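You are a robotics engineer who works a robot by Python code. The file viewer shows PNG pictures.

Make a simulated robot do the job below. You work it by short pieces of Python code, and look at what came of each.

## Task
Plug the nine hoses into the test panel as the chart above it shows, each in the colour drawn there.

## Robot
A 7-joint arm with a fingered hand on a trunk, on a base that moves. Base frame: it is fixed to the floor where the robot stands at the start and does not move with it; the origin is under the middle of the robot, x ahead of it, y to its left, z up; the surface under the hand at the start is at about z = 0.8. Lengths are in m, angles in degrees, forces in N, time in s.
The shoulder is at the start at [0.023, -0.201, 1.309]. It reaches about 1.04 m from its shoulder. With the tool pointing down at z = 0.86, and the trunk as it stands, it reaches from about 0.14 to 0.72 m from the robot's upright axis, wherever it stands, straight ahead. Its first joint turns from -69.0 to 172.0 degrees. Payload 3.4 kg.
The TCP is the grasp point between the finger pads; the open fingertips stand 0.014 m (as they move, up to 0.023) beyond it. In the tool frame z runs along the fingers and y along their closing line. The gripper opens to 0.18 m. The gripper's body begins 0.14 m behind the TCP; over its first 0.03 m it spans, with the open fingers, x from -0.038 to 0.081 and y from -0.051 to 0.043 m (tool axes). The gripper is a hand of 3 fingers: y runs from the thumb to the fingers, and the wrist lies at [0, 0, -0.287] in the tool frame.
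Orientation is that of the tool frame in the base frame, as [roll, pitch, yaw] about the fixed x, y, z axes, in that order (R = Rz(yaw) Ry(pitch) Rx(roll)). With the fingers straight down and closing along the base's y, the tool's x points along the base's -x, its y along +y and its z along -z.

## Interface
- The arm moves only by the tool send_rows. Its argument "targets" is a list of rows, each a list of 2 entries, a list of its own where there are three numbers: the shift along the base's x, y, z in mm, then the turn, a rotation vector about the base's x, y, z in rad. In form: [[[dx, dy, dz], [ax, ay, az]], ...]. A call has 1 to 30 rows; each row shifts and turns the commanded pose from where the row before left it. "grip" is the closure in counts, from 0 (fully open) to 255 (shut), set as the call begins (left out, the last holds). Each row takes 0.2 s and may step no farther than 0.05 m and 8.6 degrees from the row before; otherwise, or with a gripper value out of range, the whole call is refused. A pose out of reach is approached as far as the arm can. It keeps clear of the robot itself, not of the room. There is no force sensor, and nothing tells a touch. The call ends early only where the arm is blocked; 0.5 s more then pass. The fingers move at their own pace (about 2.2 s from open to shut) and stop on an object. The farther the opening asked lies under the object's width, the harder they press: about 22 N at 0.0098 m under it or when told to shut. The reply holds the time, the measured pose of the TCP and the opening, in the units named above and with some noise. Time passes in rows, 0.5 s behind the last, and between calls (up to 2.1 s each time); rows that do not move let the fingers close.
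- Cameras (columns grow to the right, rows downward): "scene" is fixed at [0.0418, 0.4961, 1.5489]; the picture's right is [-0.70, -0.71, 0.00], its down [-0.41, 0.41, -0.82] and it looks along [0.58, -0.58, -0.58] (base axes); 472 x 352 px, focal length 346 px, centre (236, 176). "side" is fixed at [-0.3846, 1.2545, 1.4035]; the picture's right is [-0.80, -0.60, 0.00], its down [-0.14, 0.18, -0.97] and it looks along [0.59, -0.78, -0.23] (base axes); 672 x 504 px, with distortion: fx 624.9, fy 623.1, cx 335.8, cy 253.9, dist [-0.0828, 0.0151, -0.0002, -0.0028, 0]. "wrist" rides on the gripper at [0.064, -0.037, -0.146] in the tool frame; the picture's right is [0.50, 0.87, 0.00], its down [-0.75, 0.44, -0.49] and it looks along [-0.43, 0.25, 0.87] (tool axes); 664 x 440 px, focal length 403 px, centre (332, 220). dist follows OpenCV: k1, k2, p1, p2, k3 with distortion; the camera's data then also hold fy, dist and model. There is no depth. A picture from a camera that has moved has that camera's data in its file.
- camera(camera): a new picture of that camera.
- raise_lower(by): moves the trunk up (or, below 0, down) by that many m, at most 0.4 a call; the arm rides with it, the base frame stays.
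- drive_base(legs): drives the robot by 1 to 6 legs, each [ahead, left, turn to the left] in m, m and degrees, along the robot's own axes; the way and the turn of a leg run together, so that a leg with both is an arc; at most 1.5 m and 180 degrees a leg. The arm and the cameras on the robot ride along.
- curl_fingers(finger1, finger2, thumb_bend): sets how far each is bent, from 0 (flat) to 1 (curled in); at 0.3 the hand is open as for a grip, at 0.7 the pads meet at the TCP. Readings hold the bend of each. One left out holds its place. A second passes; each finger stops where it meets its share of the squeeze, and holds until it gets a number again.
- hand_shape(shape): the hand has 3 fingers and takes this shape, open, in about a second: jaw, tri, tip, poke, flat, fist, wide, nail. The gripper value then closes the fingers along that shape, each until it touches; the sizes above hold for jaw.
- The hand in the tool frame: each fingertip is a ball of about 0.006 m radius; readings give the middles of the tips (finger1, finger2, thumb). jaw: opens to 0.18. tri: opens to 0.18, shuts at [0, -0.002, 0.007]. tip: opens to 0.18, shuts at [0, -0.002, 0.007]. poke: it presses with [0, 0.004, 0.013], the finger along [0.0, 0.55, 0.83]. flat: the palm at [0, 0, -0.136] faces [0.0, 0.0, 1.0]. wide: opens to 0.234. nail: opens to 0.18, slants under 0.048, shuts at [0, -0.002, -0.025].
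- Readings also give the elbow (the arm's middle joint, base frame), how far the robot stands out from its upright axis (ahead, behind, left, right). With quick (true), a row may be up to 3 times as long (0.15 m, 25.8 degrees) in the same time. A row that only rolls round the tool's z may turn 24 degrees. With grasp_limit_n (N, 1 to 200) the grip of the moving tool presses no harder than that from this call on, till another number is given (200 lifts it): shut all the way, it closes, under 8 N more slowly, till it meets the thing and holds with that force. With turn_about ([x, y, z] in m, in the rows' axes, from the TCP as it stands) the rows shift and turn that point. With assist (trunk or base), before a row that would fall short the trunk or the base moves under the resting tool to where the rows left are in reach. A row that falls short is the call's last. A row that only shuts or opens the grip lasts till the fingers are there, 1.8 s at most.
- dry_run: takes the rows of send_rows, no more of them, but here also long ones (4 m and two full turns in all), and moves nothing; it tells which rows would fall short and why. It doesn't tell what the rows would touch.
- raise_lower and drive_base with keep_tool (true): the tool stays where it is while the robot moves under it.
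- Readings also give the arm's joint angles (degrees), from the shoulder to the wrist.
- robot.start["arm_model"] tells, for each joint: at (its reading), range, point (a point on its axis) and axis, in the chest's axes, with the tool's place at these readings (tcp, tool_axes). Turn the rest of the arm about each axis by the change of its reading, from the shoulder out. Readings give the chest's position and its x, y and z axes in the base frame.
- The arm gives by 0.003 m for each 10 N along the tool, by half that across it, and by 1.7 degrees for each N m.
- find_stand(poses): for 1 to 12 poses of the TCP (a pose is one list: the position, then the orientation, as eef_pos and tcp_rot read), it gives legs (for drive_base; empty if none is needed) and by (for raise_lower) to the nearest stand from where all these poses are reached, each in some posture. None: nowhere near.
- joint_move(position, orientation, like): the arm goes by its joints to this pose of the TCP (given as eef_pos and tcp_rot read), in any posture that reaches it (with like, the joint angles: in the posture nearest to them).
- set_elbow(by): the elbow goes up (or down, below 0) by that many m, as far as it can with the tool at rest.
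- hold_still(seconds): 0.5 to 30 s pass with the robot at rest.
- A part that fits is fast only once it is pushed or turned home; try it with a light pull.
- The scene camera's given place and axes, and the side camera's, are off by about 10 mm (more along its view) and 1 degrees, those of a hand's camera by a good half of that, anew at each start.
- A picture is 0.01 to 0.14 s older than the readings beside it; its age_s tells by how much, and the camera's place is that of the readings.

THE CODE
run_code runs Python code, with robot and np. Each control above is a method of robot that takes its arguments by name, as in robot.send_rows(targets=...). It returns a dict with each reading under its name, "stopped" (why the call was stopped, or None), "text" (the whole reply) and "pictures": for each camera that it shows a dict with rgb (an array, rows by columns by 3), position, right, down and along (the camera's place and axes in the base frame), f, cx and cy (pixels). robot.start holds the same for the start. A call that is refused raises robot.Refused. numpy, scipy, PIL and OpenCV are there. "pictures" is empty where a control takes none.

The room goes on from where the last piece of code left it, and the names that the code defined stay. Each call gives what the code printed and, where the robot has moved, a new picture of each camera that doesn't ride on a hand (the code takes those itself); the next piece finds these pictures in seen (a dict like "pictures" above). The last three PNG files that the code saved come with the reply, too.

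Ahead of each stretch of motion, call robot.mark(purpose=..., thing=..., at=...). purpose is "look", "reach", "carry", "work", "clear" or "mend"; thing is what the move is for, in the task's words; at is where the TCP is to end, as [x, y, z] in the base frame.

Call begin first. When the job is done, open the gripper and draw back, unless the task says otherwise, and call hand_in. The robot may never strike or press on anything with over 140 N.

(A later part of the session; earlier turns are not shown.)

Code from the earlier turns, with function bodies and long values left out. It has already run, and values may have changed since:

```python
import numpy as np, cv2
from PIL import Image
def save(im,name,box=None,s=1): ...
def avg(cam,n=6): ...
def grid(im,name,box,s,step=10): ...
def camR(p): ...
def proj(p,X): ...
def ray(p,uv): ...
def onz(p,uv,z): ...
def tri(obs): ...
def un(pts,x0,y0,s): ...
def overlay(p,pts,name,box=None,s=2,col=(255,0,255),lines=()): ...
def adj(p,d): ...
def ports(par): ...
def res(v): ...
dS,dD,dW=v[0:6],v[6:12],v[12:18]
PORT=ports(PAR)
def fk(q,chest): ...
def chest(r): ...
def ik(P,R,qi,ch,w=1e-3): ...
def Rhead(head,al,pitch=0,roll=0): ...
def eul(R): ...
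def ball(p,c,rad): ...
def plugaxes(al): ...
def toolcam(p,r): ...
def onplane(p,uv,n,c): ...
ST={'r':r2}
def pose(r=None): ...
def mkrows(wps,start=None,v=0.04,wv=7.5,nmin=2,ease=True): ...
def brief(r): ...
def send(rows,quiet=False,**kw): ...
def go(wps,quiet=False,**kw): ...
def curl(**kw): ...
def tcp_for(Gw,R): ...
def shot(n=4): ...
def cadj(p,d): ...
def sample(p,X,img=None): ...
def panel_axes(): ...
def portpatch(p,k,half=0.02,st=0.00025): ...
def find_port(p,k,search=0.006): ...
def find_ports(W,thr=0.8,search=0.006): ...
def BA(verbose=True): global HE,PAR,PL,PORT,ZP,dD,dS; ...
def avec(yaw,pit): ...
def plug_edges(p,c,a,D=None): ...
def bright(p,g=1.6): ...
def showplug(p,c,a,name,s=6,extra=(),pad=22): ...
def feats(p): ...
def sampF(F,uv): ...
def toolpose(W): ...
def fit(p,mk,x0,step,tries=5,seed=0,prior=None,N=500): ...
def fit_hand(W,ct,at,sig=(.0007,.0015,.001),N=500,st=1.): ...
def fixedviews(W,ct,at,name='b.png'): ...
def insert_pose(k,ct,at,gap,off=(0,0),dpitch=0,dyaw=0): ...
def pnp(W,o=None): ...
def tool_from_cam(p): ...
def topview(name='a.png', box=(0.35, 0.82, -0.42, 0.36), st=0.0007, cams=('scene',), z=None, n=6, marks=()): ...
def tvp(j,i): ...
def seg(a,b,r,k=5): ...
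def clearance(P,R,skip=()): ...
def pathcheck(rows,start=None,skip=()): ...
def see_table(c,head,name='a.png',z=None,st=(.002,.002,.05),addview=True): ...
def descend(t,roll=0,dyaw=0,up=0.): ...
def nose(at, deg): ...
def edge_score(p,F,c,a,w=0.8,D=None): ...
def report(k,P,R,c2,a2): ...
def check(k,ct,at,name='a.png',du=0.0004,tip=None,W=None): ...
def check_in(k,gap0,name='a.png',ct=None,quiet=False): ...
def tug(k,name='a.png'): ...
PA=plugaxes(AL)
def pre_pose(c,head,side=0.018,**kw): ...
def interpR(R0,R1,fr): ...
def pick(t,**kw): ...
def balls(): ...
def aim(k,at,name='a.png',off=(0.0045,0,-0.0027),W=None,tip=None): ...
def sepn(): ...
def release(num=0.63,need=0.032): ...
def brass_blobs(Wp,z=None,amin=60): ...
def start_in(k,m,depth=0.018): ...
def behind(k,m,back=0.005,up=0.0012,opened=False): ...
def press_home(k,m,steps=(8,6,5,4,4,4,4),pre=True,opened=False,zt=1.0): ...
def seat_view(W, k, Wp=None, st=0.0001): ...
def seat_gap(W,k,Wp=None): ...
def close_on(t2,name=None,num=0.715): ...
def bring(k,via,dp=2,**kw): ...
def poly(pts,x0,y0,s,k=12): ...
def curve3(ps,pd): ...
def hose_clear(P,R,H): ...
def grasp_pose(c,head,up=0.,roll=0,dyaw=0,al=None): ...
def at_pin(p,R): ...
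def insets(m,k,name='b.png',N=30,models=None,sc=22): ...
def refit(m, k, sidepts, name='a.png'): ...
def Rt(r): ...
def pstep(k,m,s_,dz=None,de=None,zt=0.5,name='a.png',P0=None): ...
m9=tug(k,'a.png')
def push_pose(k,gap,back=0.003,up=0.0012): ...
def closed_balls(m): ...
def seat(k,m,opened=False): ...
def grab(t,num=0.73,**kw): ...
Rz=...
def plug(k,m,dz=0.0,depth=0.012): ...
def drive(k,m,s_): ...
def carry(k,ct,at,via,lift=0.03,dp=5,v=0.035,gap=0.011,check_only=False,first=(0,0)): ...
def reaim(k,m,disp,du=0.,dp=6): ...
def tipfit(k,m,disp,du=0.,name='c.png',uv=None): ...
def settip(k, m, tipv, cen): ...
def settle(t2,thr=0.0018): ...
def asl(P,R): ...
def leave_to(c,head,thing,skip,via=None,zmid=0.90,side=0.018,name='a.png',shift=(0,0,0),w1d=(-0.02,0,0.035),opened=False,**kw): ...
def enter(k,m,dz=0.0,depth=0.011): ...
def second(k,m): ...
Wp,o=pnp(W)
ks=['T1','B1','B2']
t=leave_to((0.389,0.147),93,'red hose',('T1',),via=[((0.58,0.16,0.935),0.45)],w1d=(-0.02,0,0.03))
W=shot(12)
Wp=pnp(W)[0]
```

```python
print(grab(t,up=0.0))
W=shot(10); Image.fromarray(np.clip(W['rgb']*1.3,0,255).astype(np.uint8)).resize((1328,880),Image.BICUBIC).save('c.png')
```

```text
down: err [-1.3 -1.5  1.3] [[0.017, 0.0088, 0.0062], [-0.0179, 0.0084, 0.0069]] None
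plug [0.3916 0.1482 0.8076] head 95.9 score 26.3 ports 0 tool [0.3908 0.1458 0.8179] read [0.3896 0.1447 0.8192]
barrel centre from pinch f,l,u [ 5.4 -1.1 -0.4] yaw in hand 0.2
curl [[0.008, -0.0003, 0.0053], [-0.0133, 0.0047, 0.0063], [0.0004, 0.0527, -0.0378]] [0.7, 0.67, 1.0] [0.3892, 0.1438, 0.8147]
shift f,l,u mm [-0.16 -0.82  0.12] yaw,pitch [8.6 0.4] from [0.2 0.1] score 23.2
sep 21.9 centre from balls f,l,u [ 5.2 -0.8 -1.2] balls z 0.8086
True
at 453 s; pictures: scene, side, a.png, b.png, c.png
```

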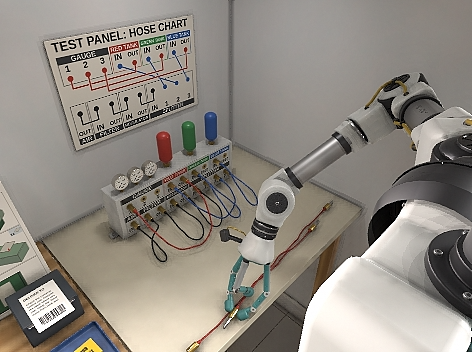

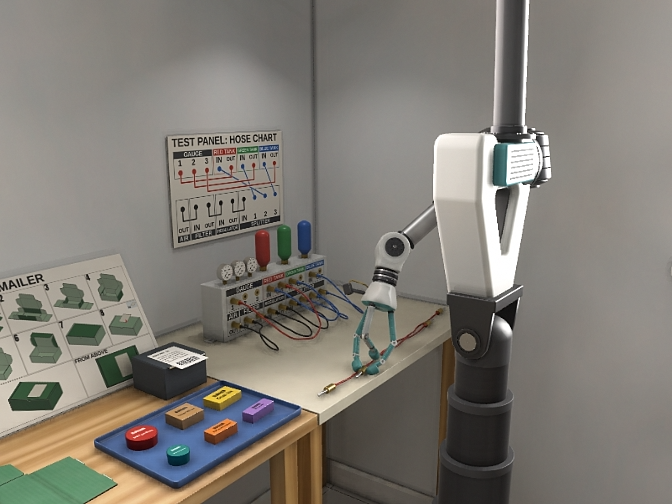

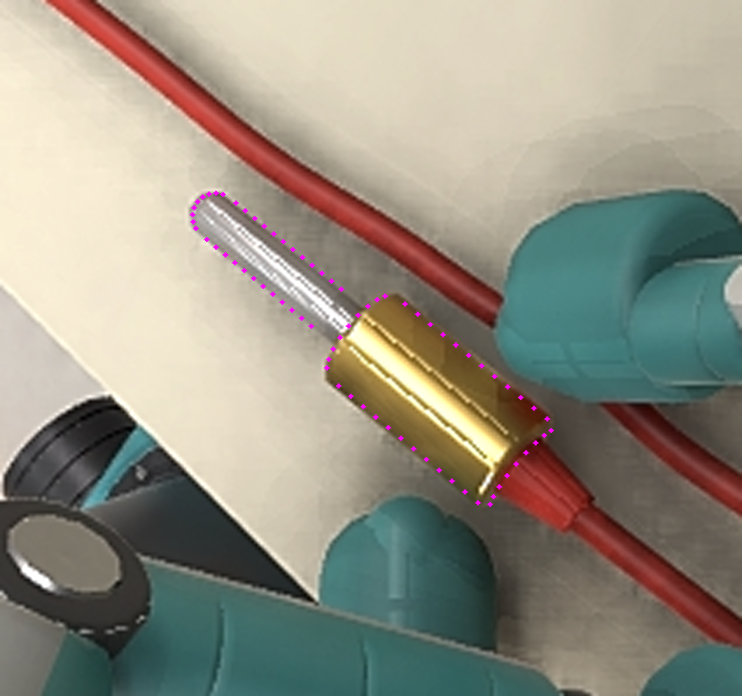

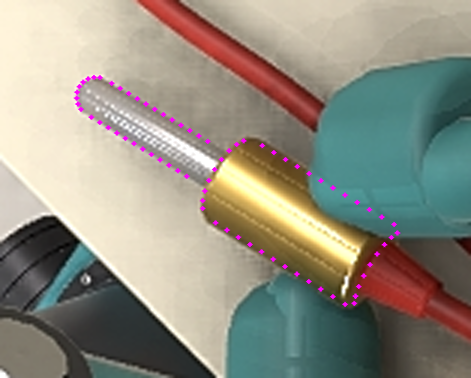

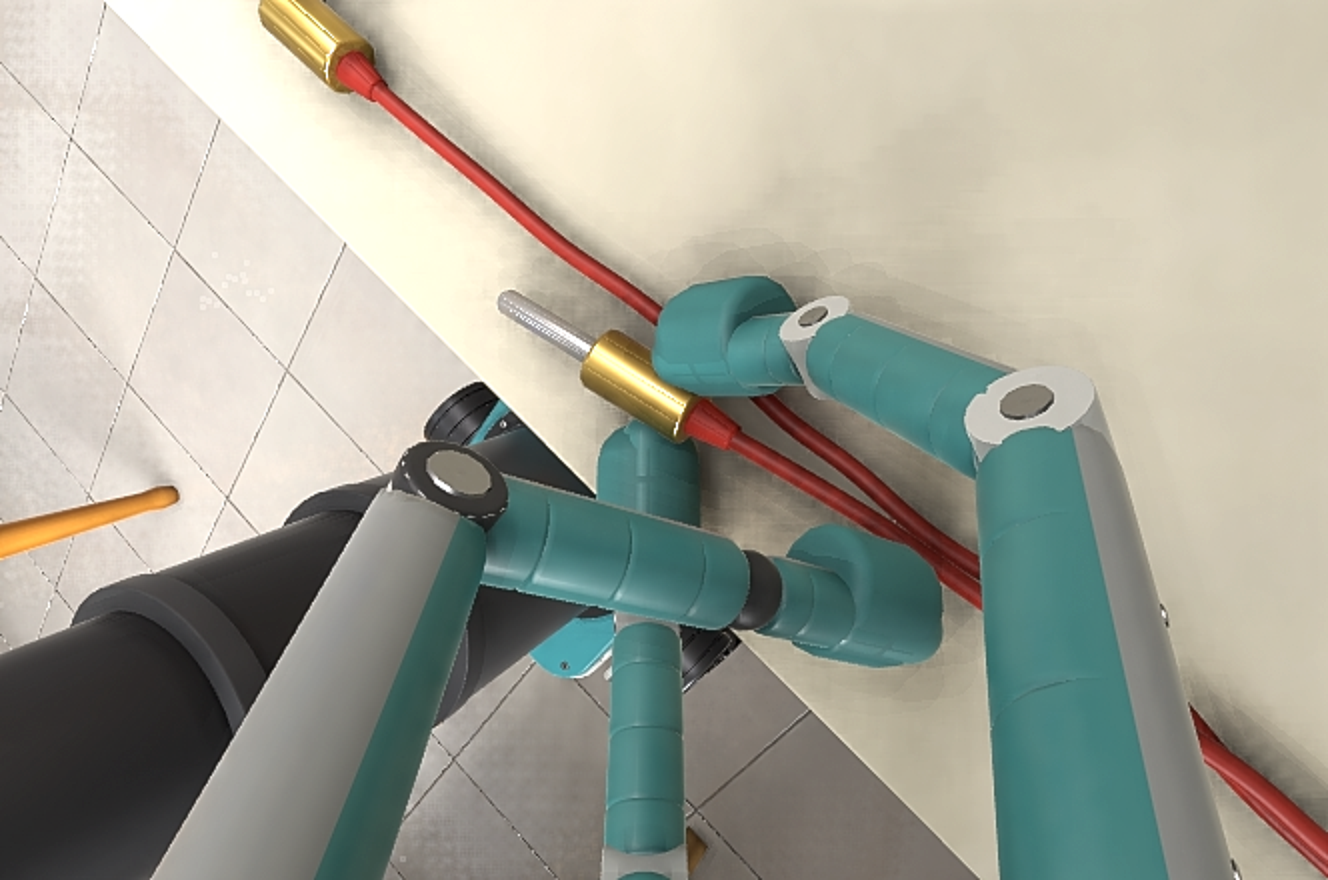

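```python
k='T2'; robot.mark(purpose='carry',thing=ST['thing'],at=(PORT[k]+[-0.055,0,0.01]).round(3).tolist())
P0,R0=pose()
wps=[(P0+[0,0,0.025],R0),(np.array([0.43,0.14,0.885]),Rz(-18)@R0)]
send(mkrows(wps,v=0.03))
topview('a.png',box=(0.35,0.56,-0.40,0.32),st=0.0006,n=12,cams=('scene','side'))
W=shot(6); Image.fromarray(np.clip(W['rgb']*1.3,0,255).astype(np.uint8)).save('c.png')
```

```text
t 454.2 pos [0.4295, 0.1398, 0.8873] rot [-149.9, 0.4, -12.1] stopped None 
  tips [[0.0085, 0.0012, 0.0063], [-0.0133, 0.0047, 0.0063], [0.0004, 0.0527, -0.0378]] [0.69, 0.67, 1.0] 
  q [92.8, 65.2, -123.3, 120.1, -89.6, 35.4, -30.3] elbow [0.2595, -0.2851, 1.291]
at 454 s; pictures: scene, side, a.png, c.png
```

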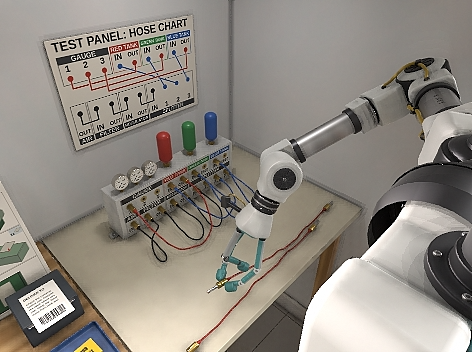

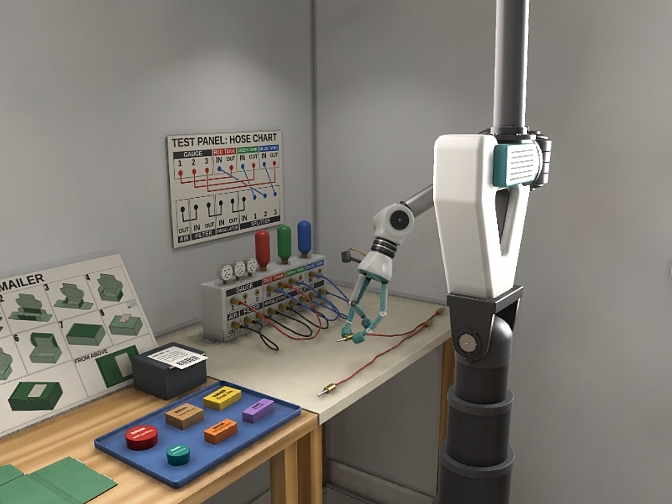

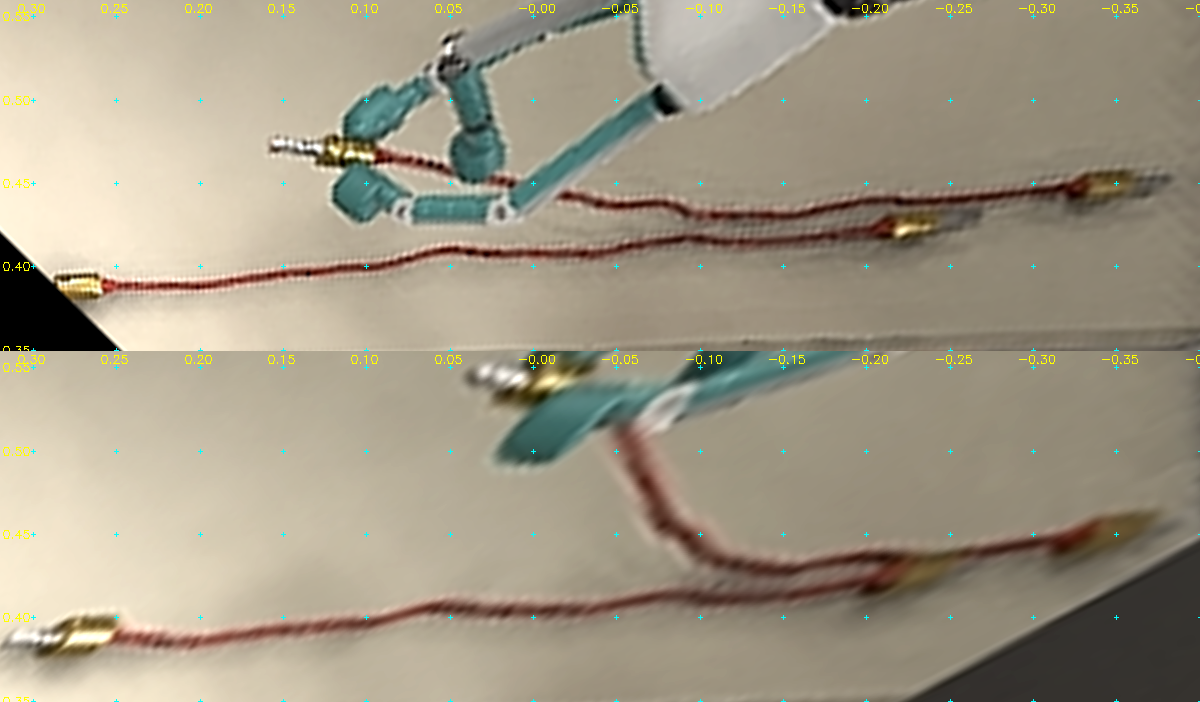

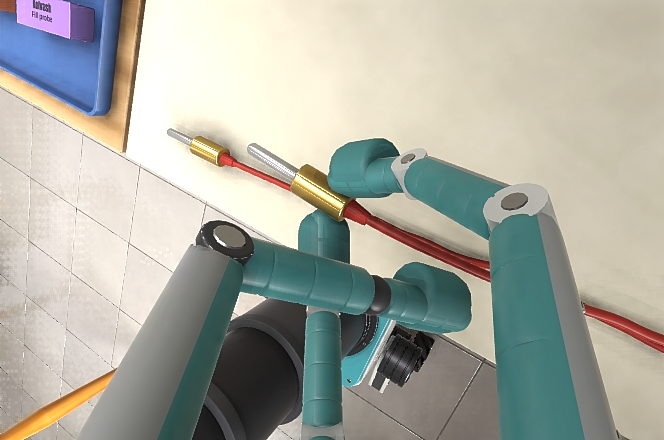

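```python
m=bring(k,[((0.53,0.133,0.94),0.45),((0.64,0.125,0.945),0.9)],lift=0.012,first=(0.018,0),dp=3)
```

```text
clearance mm {'panel': 56, 'tanks': 118, 'gauges': 63, 'plugs': 24}
15 every row is in reach
t 457.7 pos [0.7314, 0.1245, 0.9158] rot [-153.7, -0.6, -96.5] stopped None 
  tips [[0.0085, 0.0012, 0.0063], [-0.0133, 0.0047, 0.0063], [0.0004, 0.0527, -0.0378]] [0.69, 0.67, 1.0] 
  q [93.2, 32.6, -109.1, 84.5, -112.1, 60.8, 67.9] elbow [0.415, -0.129, 1.3062]
ports 2 shift f,l,u mm [ 0.43 -0.55  0.19] yaw,pitch in hand [8.1 4.6] score 25.9
 tip n,e,z [-11.4   2.2  -1.2] centre e,z 2.5 -1.8 yaw -0.3 pitch 0.8
box [209 114] x4.5
at 458 s; pictures: scene, side, c.png
```

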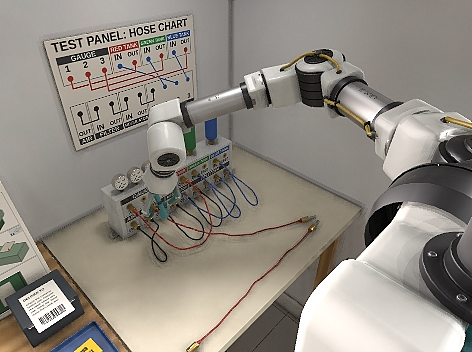

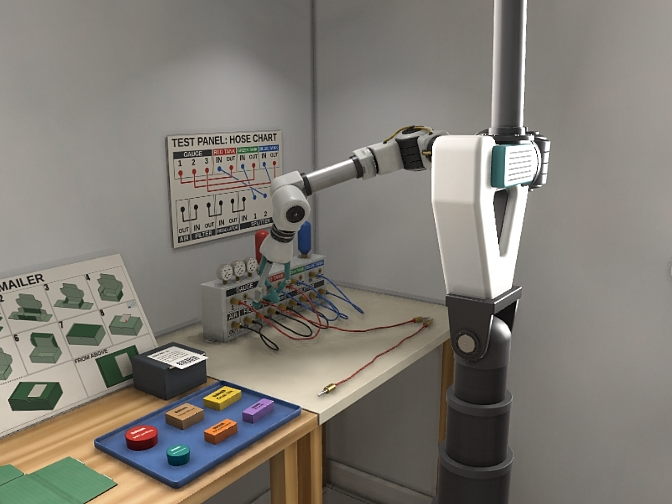

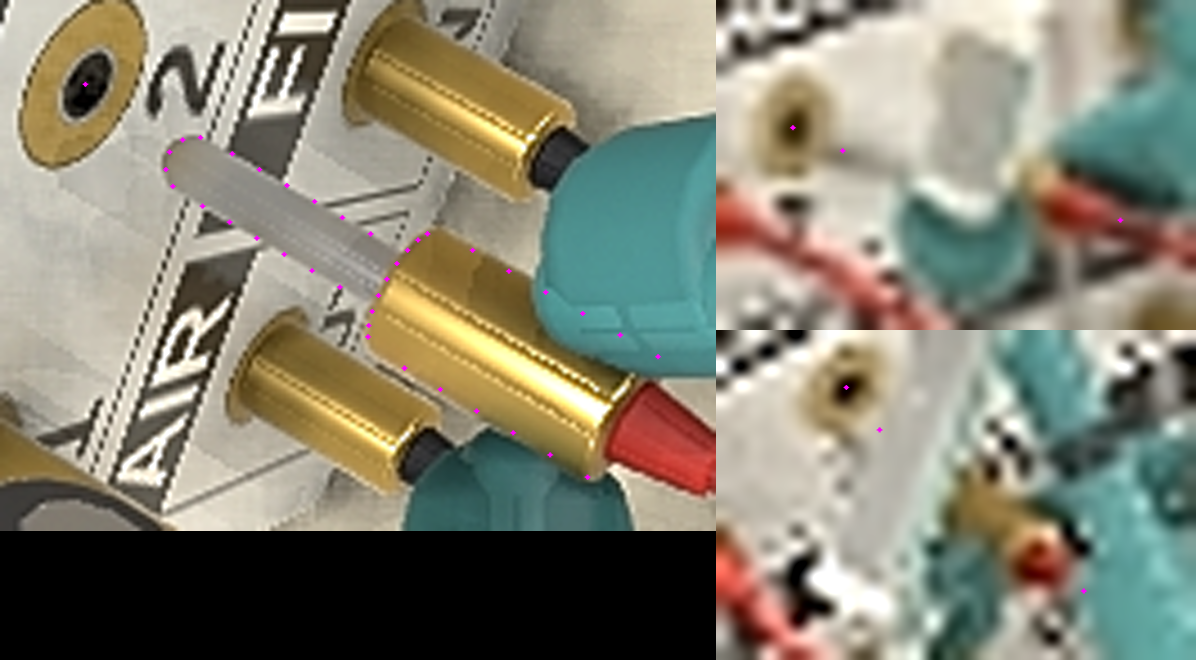

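```python
m4,ok=plug(k,m,dz=0.0003,depth=0.012); print(ST['r']['elbow'])
topview('c.png',box=(0.34,0.82,-0.40,0.34),st=0.0007,n=12,cams=('scene','side'))
```

```text
clearance mm {'panel': 33, 'tanks': 94, 'gauges': 38, 'plugs': 10}
gap 18.8 yaw 0.5 pitch 0.5 sc 17 np 2 | balls from centre n,e,z [-5.5 -0.4  2.7] | tips [[11.2, 2.0, 6.2], [-12.0, 6.5, 5.7]]
hand err [-0.3 -0.4  1. ] None
curl [[0.0107, 0.001, 0.0053], [-0.0121, 0.005, 0.0067], [0.0004, 0.0527, -0.0378]] [0.69, 0.67, 1.0] [0.7555, 0.1209, 0.9157]
clearance mm {'panel': 24, 'tanks': 85, 'gauges': 30, 'plugs': 8}
gap 12.0 yaw 0.9 pitch -0.0 sc 15 np 2 | balls from centre n,e,z [-4.8  0.1  2.8] | tips [[10.7, 1.0, 5.3], [-12.2, 6.1, 5.7]]
curl [[0.0196, 0.0112, 0.0066], [-0.0206, 0.0107, 0.007], [0.0004, 0.0527, -0.0378]] [0.63, 0.63, 1.0] [0.7643, 0.1223, 0.9158]
gap 11.7 yaw 0.9 pitch 0.3 sc 18 np 2 | balls from centre n,e,z [-8.1  1.  -2.1] | tips [[19.6, 11.2, 6.6], [-20.6, 10.7, 7.0]]
behind err [-0.1 -1.2  1.3]
curl [[0.0083, 0.0044, 0.0076], [-0.0085, 0.0043, 0.0075], [0.0004, 0.0527, -0.0378]] [0.69, 0.69, 1.0] [0.747, 0.123, 0.9168]
gap 11.8 yaw 0.7 pitch 0.1 sc 17 np 2 | balls from centre n,e,z [-19.4  -0.1   0.2] | tips [[8.3, 4.4, 7.6], [-8.5, 4.3, 7.5]]
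gap 11.7 yaw 0.6 pitch 0.3 sc 17 np 2 | balls from centre n,e,z [-18.2  -1.   -0.5] | tips [[9.5, 6.8, 7.8], [-8.2, 7.3, 7.8]]
   cmd 5.6 lag n,e,z [ 2.   0.3 -0.6] each ball [[-17.9, -9.9, -0.3], [-18.4, 7.8, -0.6]] 
curl [[0.0068, 0.0031, 0.0063], [-0.0079, 0.0029, 0.0067], [0.0004, 0.0527, -0.0378]] [0.7, 0.69, 1.0] [0.7497, 0.1217, 0.9167]
gap 9.8 yaw 0.4 pitch 0.4 sc 15 np 2 | balls from centre n,e,z [-16.5   0.3   0.1] | tips [[6.3, 4.2, 7.2], [-8.3, 4.9, 8.3]]
   cmd 11.6 lag n,e,z [6.5 1.  1.5] each ball [[-16.5, -7.0, 0.8], [-16.6, 7.6, -0.6]] 
gap -0.0 yaw -0.6 pitch -0.4 sc 12 np 1 | balls from centre n,e,z [-19.2  -0.5   1.4] | tips [[7.1, 4.9, 6.6], [-9.0, 5.8, 8.0]]
   cmd 18.6 lag n,e,z [5.5 1.1 0.3] each ball [[-19.1, -8.6, 2.3], [-19.2, 7.5, 0.5]] 
gap -2.8 yaw 0.5 pitch -0.2 sc 13 np 1 | balls from centre n,e,z [-19.2  -0.2   0.6] | tips [[7.1, 4.9, 6.6], [-9.0, 5.8, 8.0]]
   cmd 20.6 lag n,e,z [4.8 1.2 0.5] each ball [[-19.2, -8.2, 1.5], [-19.3, 7.9, -0.2]] 
gauge [-5.  -5.  -5.  -5.  -0.7]
gap -3.0 yaw -0.7 pitch -0.4 sc 12 np 1 | balls from centre n,e,z [-19.5   0.1   1.7] | tips [[6.9, 0.1, 5.5], [-9.3, 1.5, 8.6]]
pulled back 10.7; gauge [-5.  -5.  -5.  -0.5 -2.7]
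HOME
[0.4086, -0.1374, 1.3018]
at 470 s; pictures: scene, side, b.png, a.png, c.png
```

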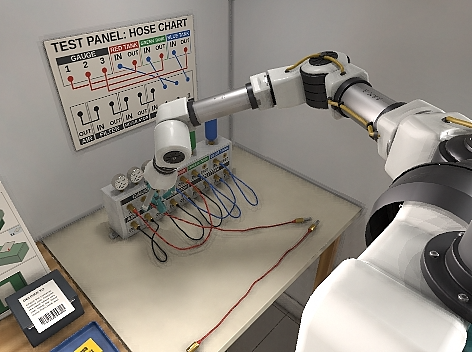

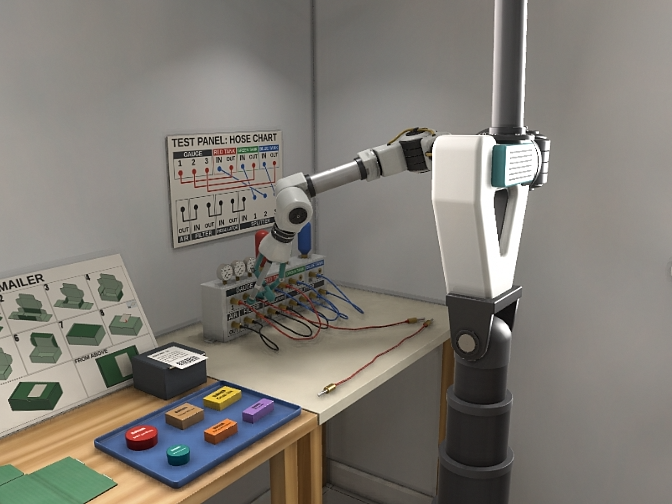

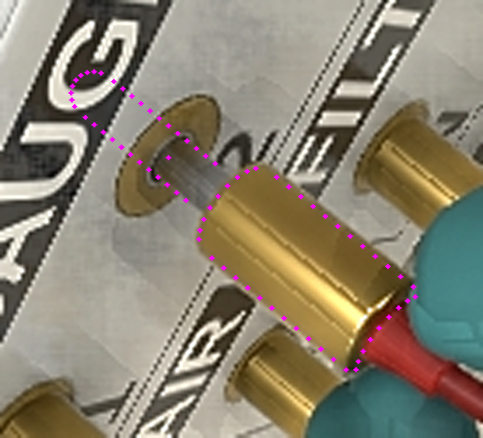

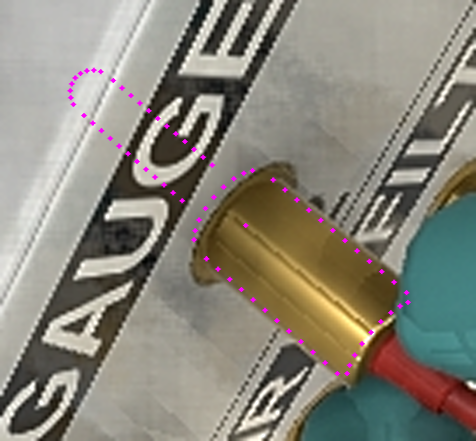

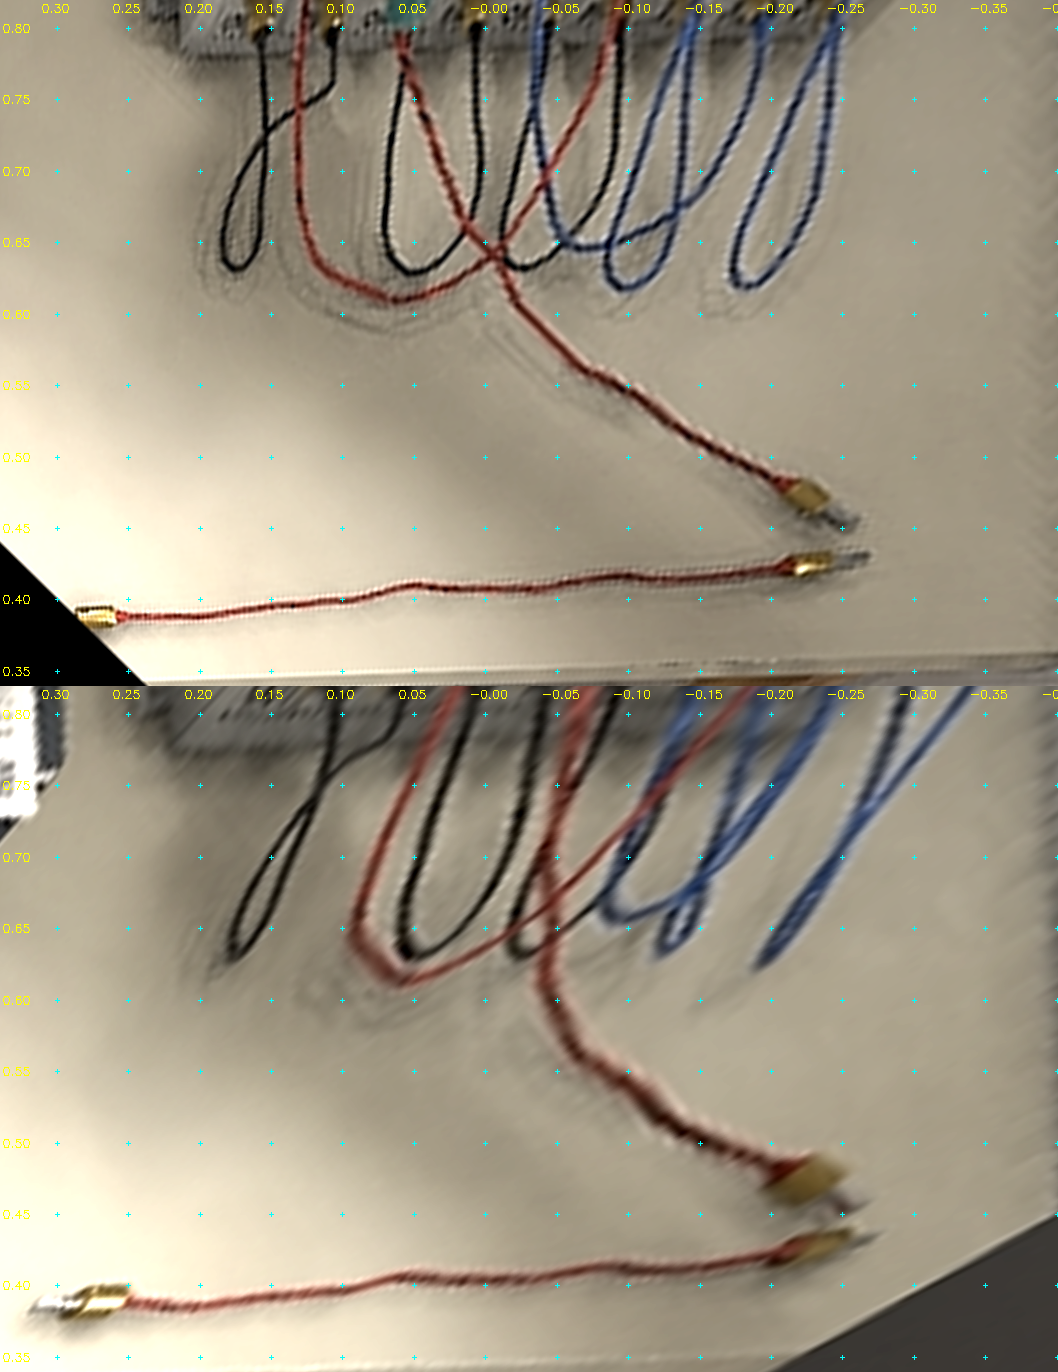

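```python
W=shot(14); Wp,o=pnp(W); print(list(o))
Image.fromarray(np.concatenate([seat_view(W,'T2',Wp),seat_view(m9['W'],'B1',m9['Wp']),seat_view(W,'B3',Wp)],0)).resize((750,1080),Image.BICUBIC).save('b.png')
```

```text
['T3']
at 470 s; pictures: b.png
```

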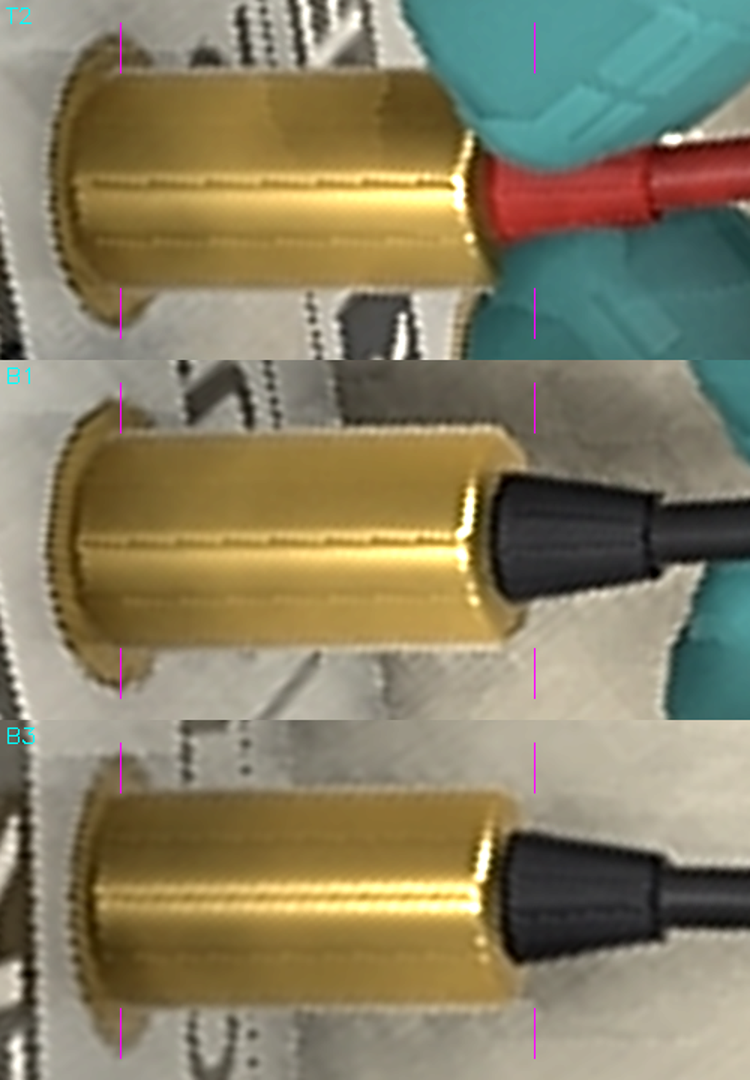

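```python
t=leave_to((0.474,-0.224),-123,'red hose',('T2',),via=[((0.62,0.0,0.945),0.35)],w1d=(-0.02,0,0.035),dyaw=7)
print(ST['r']['text'])
```

```text
at grasp {'panel': 238, 'tanks': 236, 'gauges': 272, 'plugs': 199}
clearance mm {'panel': 36, 'tanks': 97, 'gauges': 46, 'plugs': 17}
18 every row is in reach
curl [[0.0176, 0.0095, 0.0068], [-0.0182, 0.0096, 0.0075], [0.0004, 0.0527, -0.0378]] [0.64, 0.64, 1.0] [0.7587, 0.1226, 0.9171]
t 475.5 pos [0.4649, -0.2024, 0.857] rot [-150.0, -0.3, 154.1] stopped None 
  tips [[0.0169, 0.0103, 0.0067], [-0.0175, 0.0095, 0.0072], [0.0004, 0.0527, -0.0378]] [0.64, 0.64, 1.0] 
  q [87.3, 61.1, -112.5, 94.0, -108.2, 91.5, 153.2] elbow [0.2865, -0.2724, 1.2788]
plug [ 0.474  -0.2244  0.8076] head -119.5 score 26.8 ports 0 tool [ 0.4634 -0.2022  0.8568] read [ 0.4649 -0.2024  0.857 ]
time_s: 475.5
eef_pos: [0.4649, -0.2024, 0.857]
tcp_rot: [-150.0, -0.3, 154.1]
gripper_width: 0.0501
shape: fingers
bend: [0.64, 0.64, 1.0]
fingertips: [[0.0169, 0.0103, 0.0067], [-0.0175, 0.0095, 0.0072], [0.0004, 0.0527, -0.0378]]
joint angles: [87.3, 61.1, -112.5, 94.0, -108.2, 91.5, 153.2]
elbow: [0.2865, -0.2724, 1.2788]
joints allow a turn about the tool's z of: [20.0, -320.0]
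trunk travel left (down, up): [-0.411, 0.132]
robot x, y, heading: [0.0443, 0.2513, 0.2]
stands out: [0.574, 0.276, 0.262, 0.609]
chest position: [0.0553, 0.2457, 1.3032]
chest axes: [[0.9999, 0.0026, -0.0146], [-0.0025, 1.0, 0.0054], [0.0147, -0.0054, 0.9999]]
at 475 s; pictures: scene, side, a.png
```

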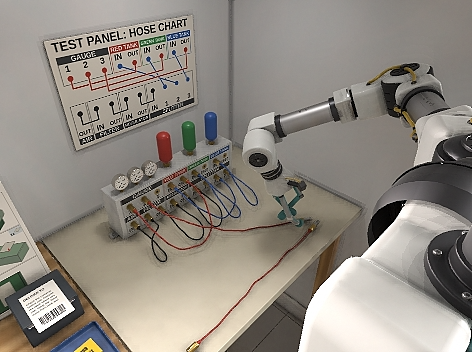

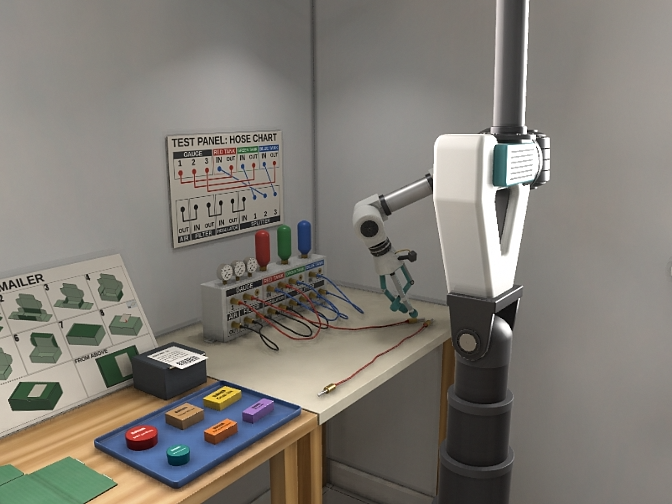

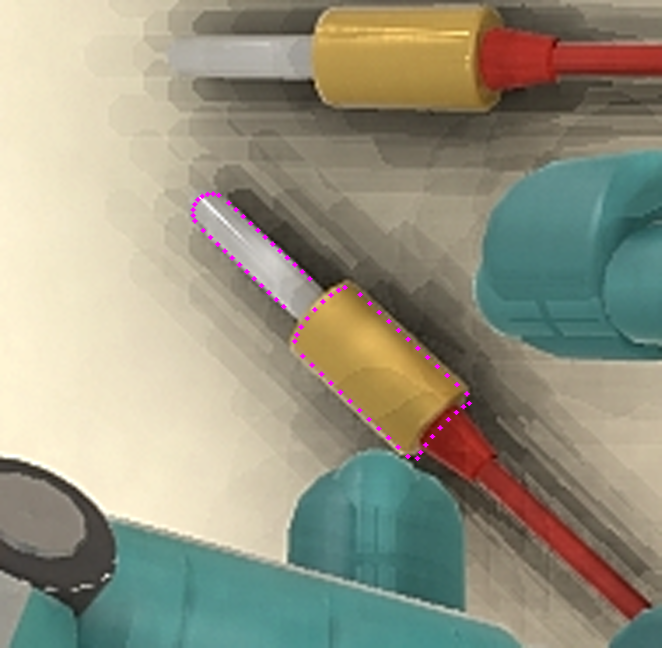

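```python
if grab(t,up=-0.0005):
    k='T7'; m=bring(k,[((0.505,-0.185,0.90),0.35),((0.60,-0.128,0.945),0.8)],lift=0.025,dp=2)
```

```text
down: err [ 0.2 -1.9  1.5] [[0.0169, 0.0103, 0.0067], [-0.0175, 0.0095, 0.0072]] None
plug [ 0.4755 -0.2234  0.8076] head -119.6 score 25.3 ports 0 tool [ 0.4747 -0.224   0.8191] read [ 0.4747 -0.2255  0.8189]
barrel centre from pinch f,l,u [ 2.2  0.4 -1.7] yaw in hand -0.3
curl [[0.0182, 0.006, 0.0082], [-0.0035, 0.0023, 0.0035], [0.0004, 0.0527, -0.0378]] [0.64, 0.71, 1.0] [0.4744, -0.2256, 0.8185]
shift f,l,u mm [-0.96 -1.15 -0.03] yaw,pitch [-0.4  3.6] from [-0.3  0.1] score 22.8
sep 22.5 centre from balls f,l,u [ 1.2 -1.2 -3. ] balls z 0.8114
clearance mm {'panel': 52, 'tanks': 63, 'gauges': 155, 'plugs': 16}
19 every row is in reach
t 482.7 pos [0.7442, -0.1107, 0.9155] rot [-155.7, 0.2, -87.6] stopped None 
  tips [[0.0192, 0.0044, 0.0082], [-0.0021, 0.0038, 0.0033], [0.0004, 0.0527, -0.0378]] [0.64, 0.71, 1.0] 
  q [91.5, 55.8, -109.1, 75.2, -93.6, 49.2, 20.6] elbow [0.317, -0.247, 1.2995]
ports 1 shift f,l,u mm [ 0.54 -0.36 -0.05] yaw,pitch in hand [4.9 5.5] score 21.9
 tip n,e,z [-13.2   1.3  -1.5] centre e,z -2.6 -1.3 yaw 5.3 pitch -0.3
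box [228  92] x4.5
at 483 s; pictures: scene, side, a.png, b.png, c.png
```

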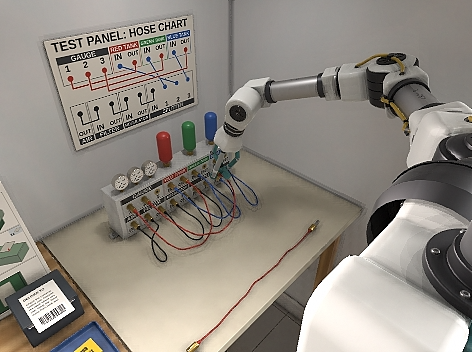

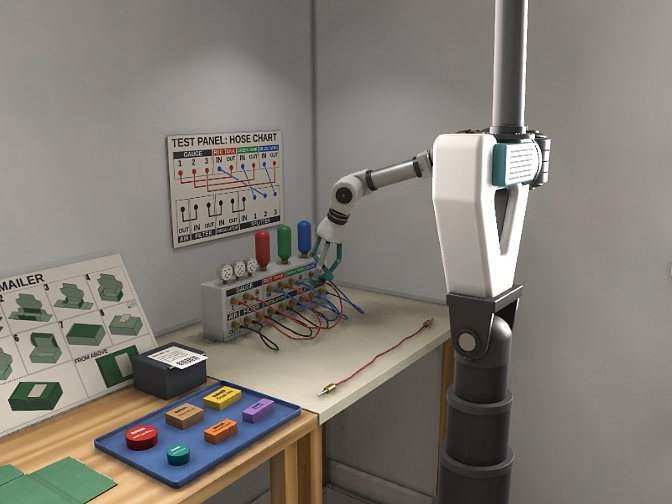

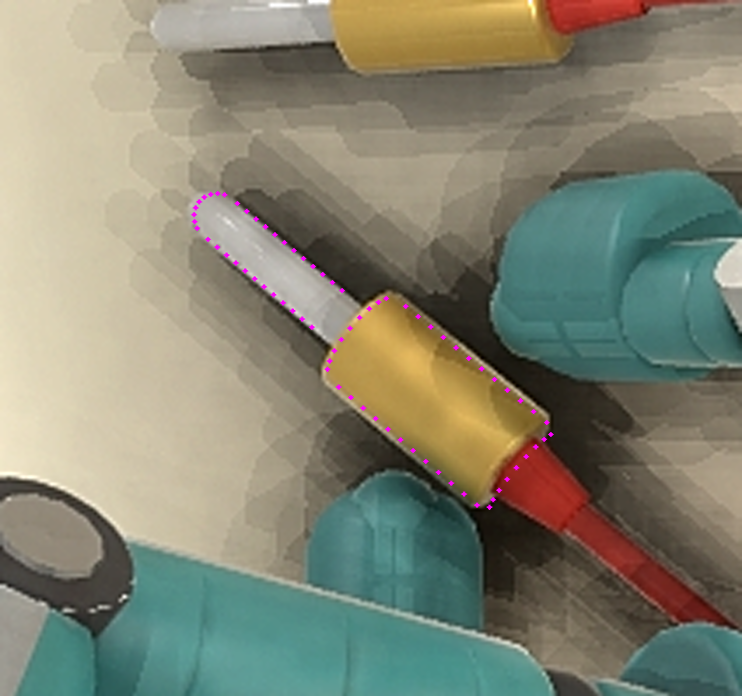

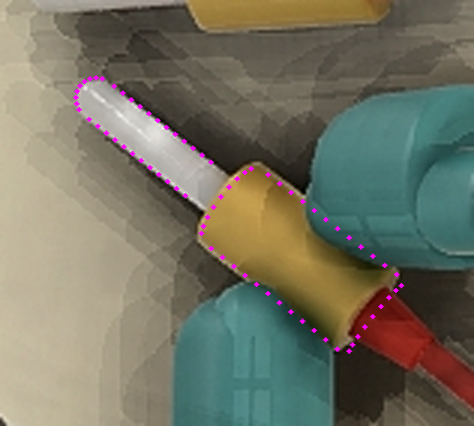

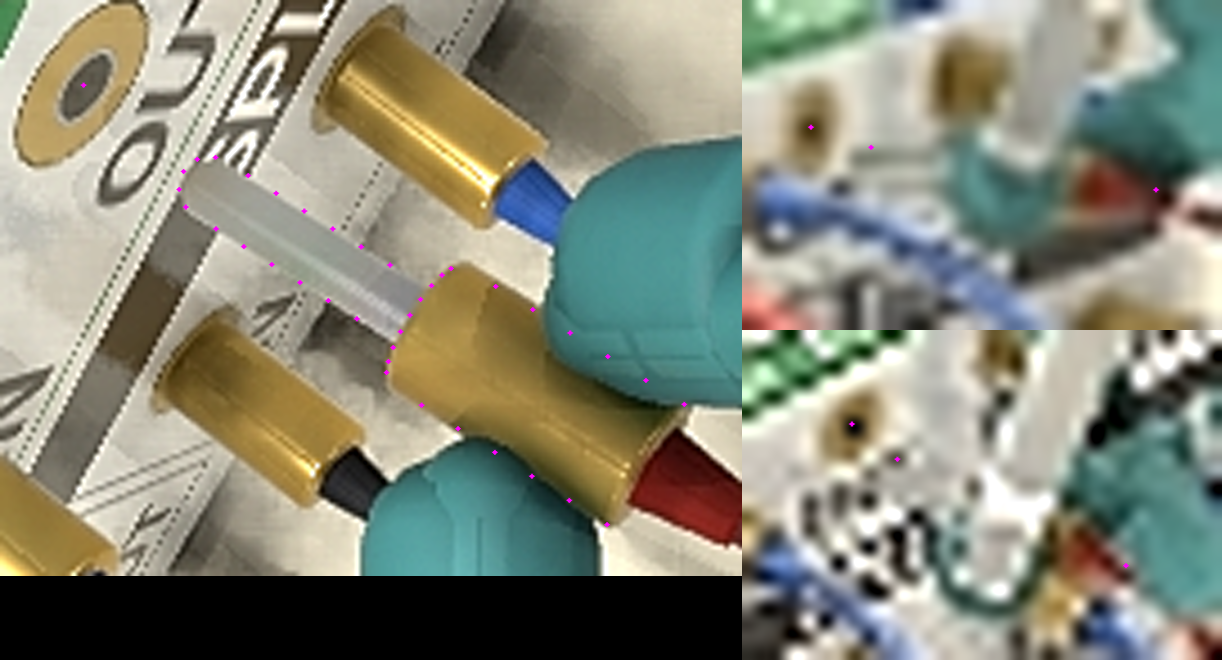

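```python
off=PA.T@(m['ct']-balls())
curl(finger1=0.76,finger2=0.745)
m=check(k,balls()+PA@off,m['at'],'c.png',du=0.0003)
```

```text
curl [[-0.0018, 0.0057, 0.0022], [0.0087, -0.007, -0.003], [0.0004, 0.0527, -0.0378]] [0.72, 0.76, 1.0] [0.7443, -0.1108, 0.9158]
ports 1 shift f,l,u mm [2.53 0.59 0.04] yaw,pitch in hand [ 5.8 -5.2] score 7.0
 tip n,e,z [-8.8  7.7 -1.5] centre e,z 3.1 6.5 yaw 6.2 pitch -10.8
box [230  94] x4.5
at 484 s; pictures: scene, side, c.png
```

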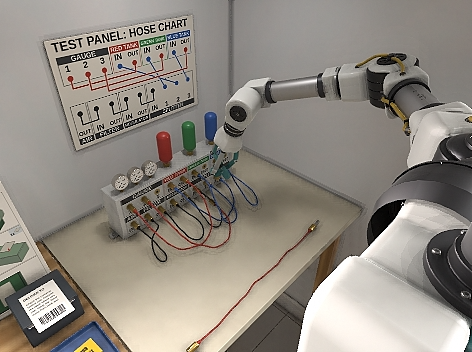

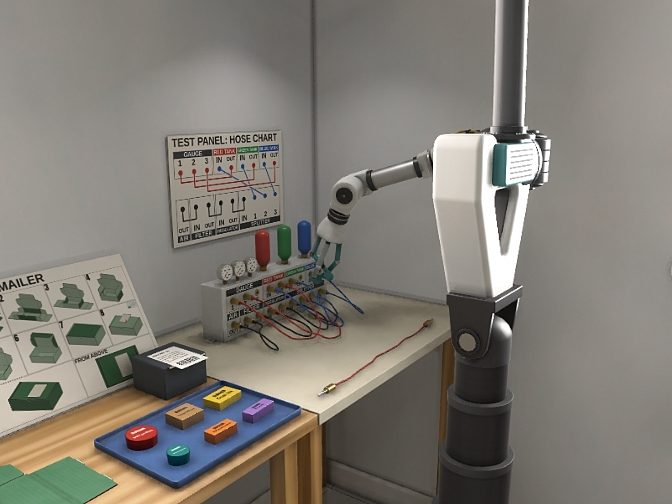

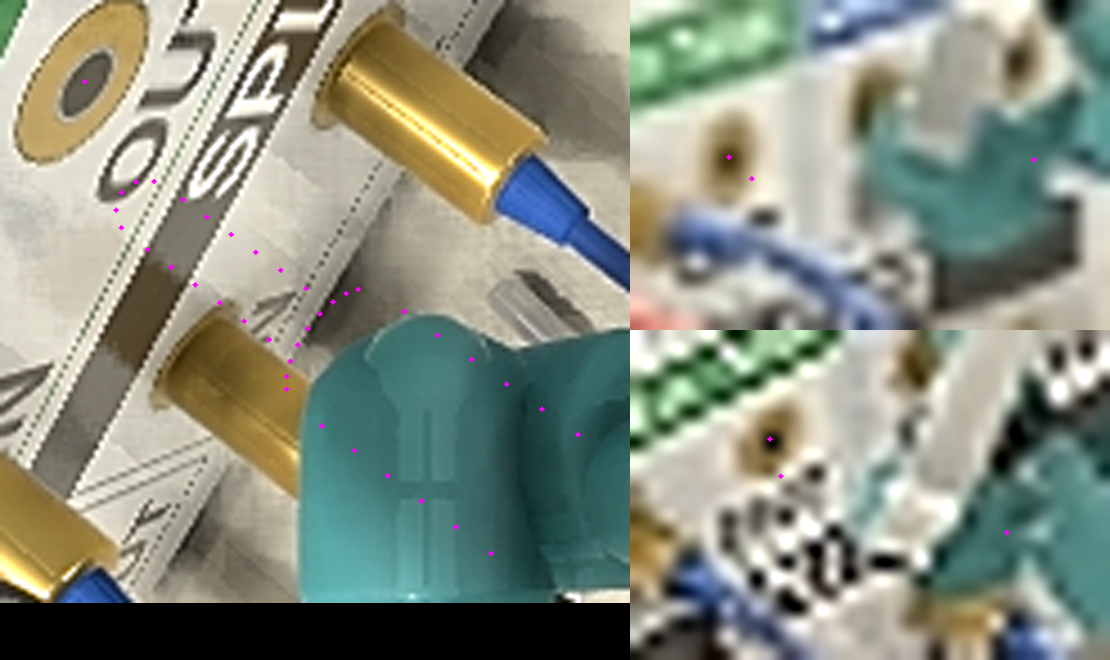

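```python
W=shot(10); Image.fromarray(np.clip(W['rgb']*1.5,0,255).astype(np.uint8)).resize((1328,880),Image.BICUBIC).save('a.png')
ims=[]
for cam,d in(('side',dD),('scene',dS)):
    p=adj(avg(cam,30),d); globals()['V_'+cam]=p; u=proj(p,np.array([0.68,-0.03,0.84]))[0].astype(int); bx=(u[0]-60,u[1]-40,u[0]+60,u[1]+40); print(cam,bx)
    ims.append(np.array(Image.fromarray(np.clip(p['rgb'][bx[1]:bx[3],bx[0]:bx[2]]*1.5,0,255).astype(np.uint8)).resize((1200,800),Image.BICUBIC)))
Image.fromarray(ims[0]).save('b.png'); Image.fromarray(ims[1]).save('c.png')
```

```text
side (np.int64(253), np.int64(273), np.int64(373), np.int64(353))
scene (np.int64(149), np.int64(169), np.int64(269), np.int64(249))
at 484 s; pictures: a.png, b.png, c.png
```

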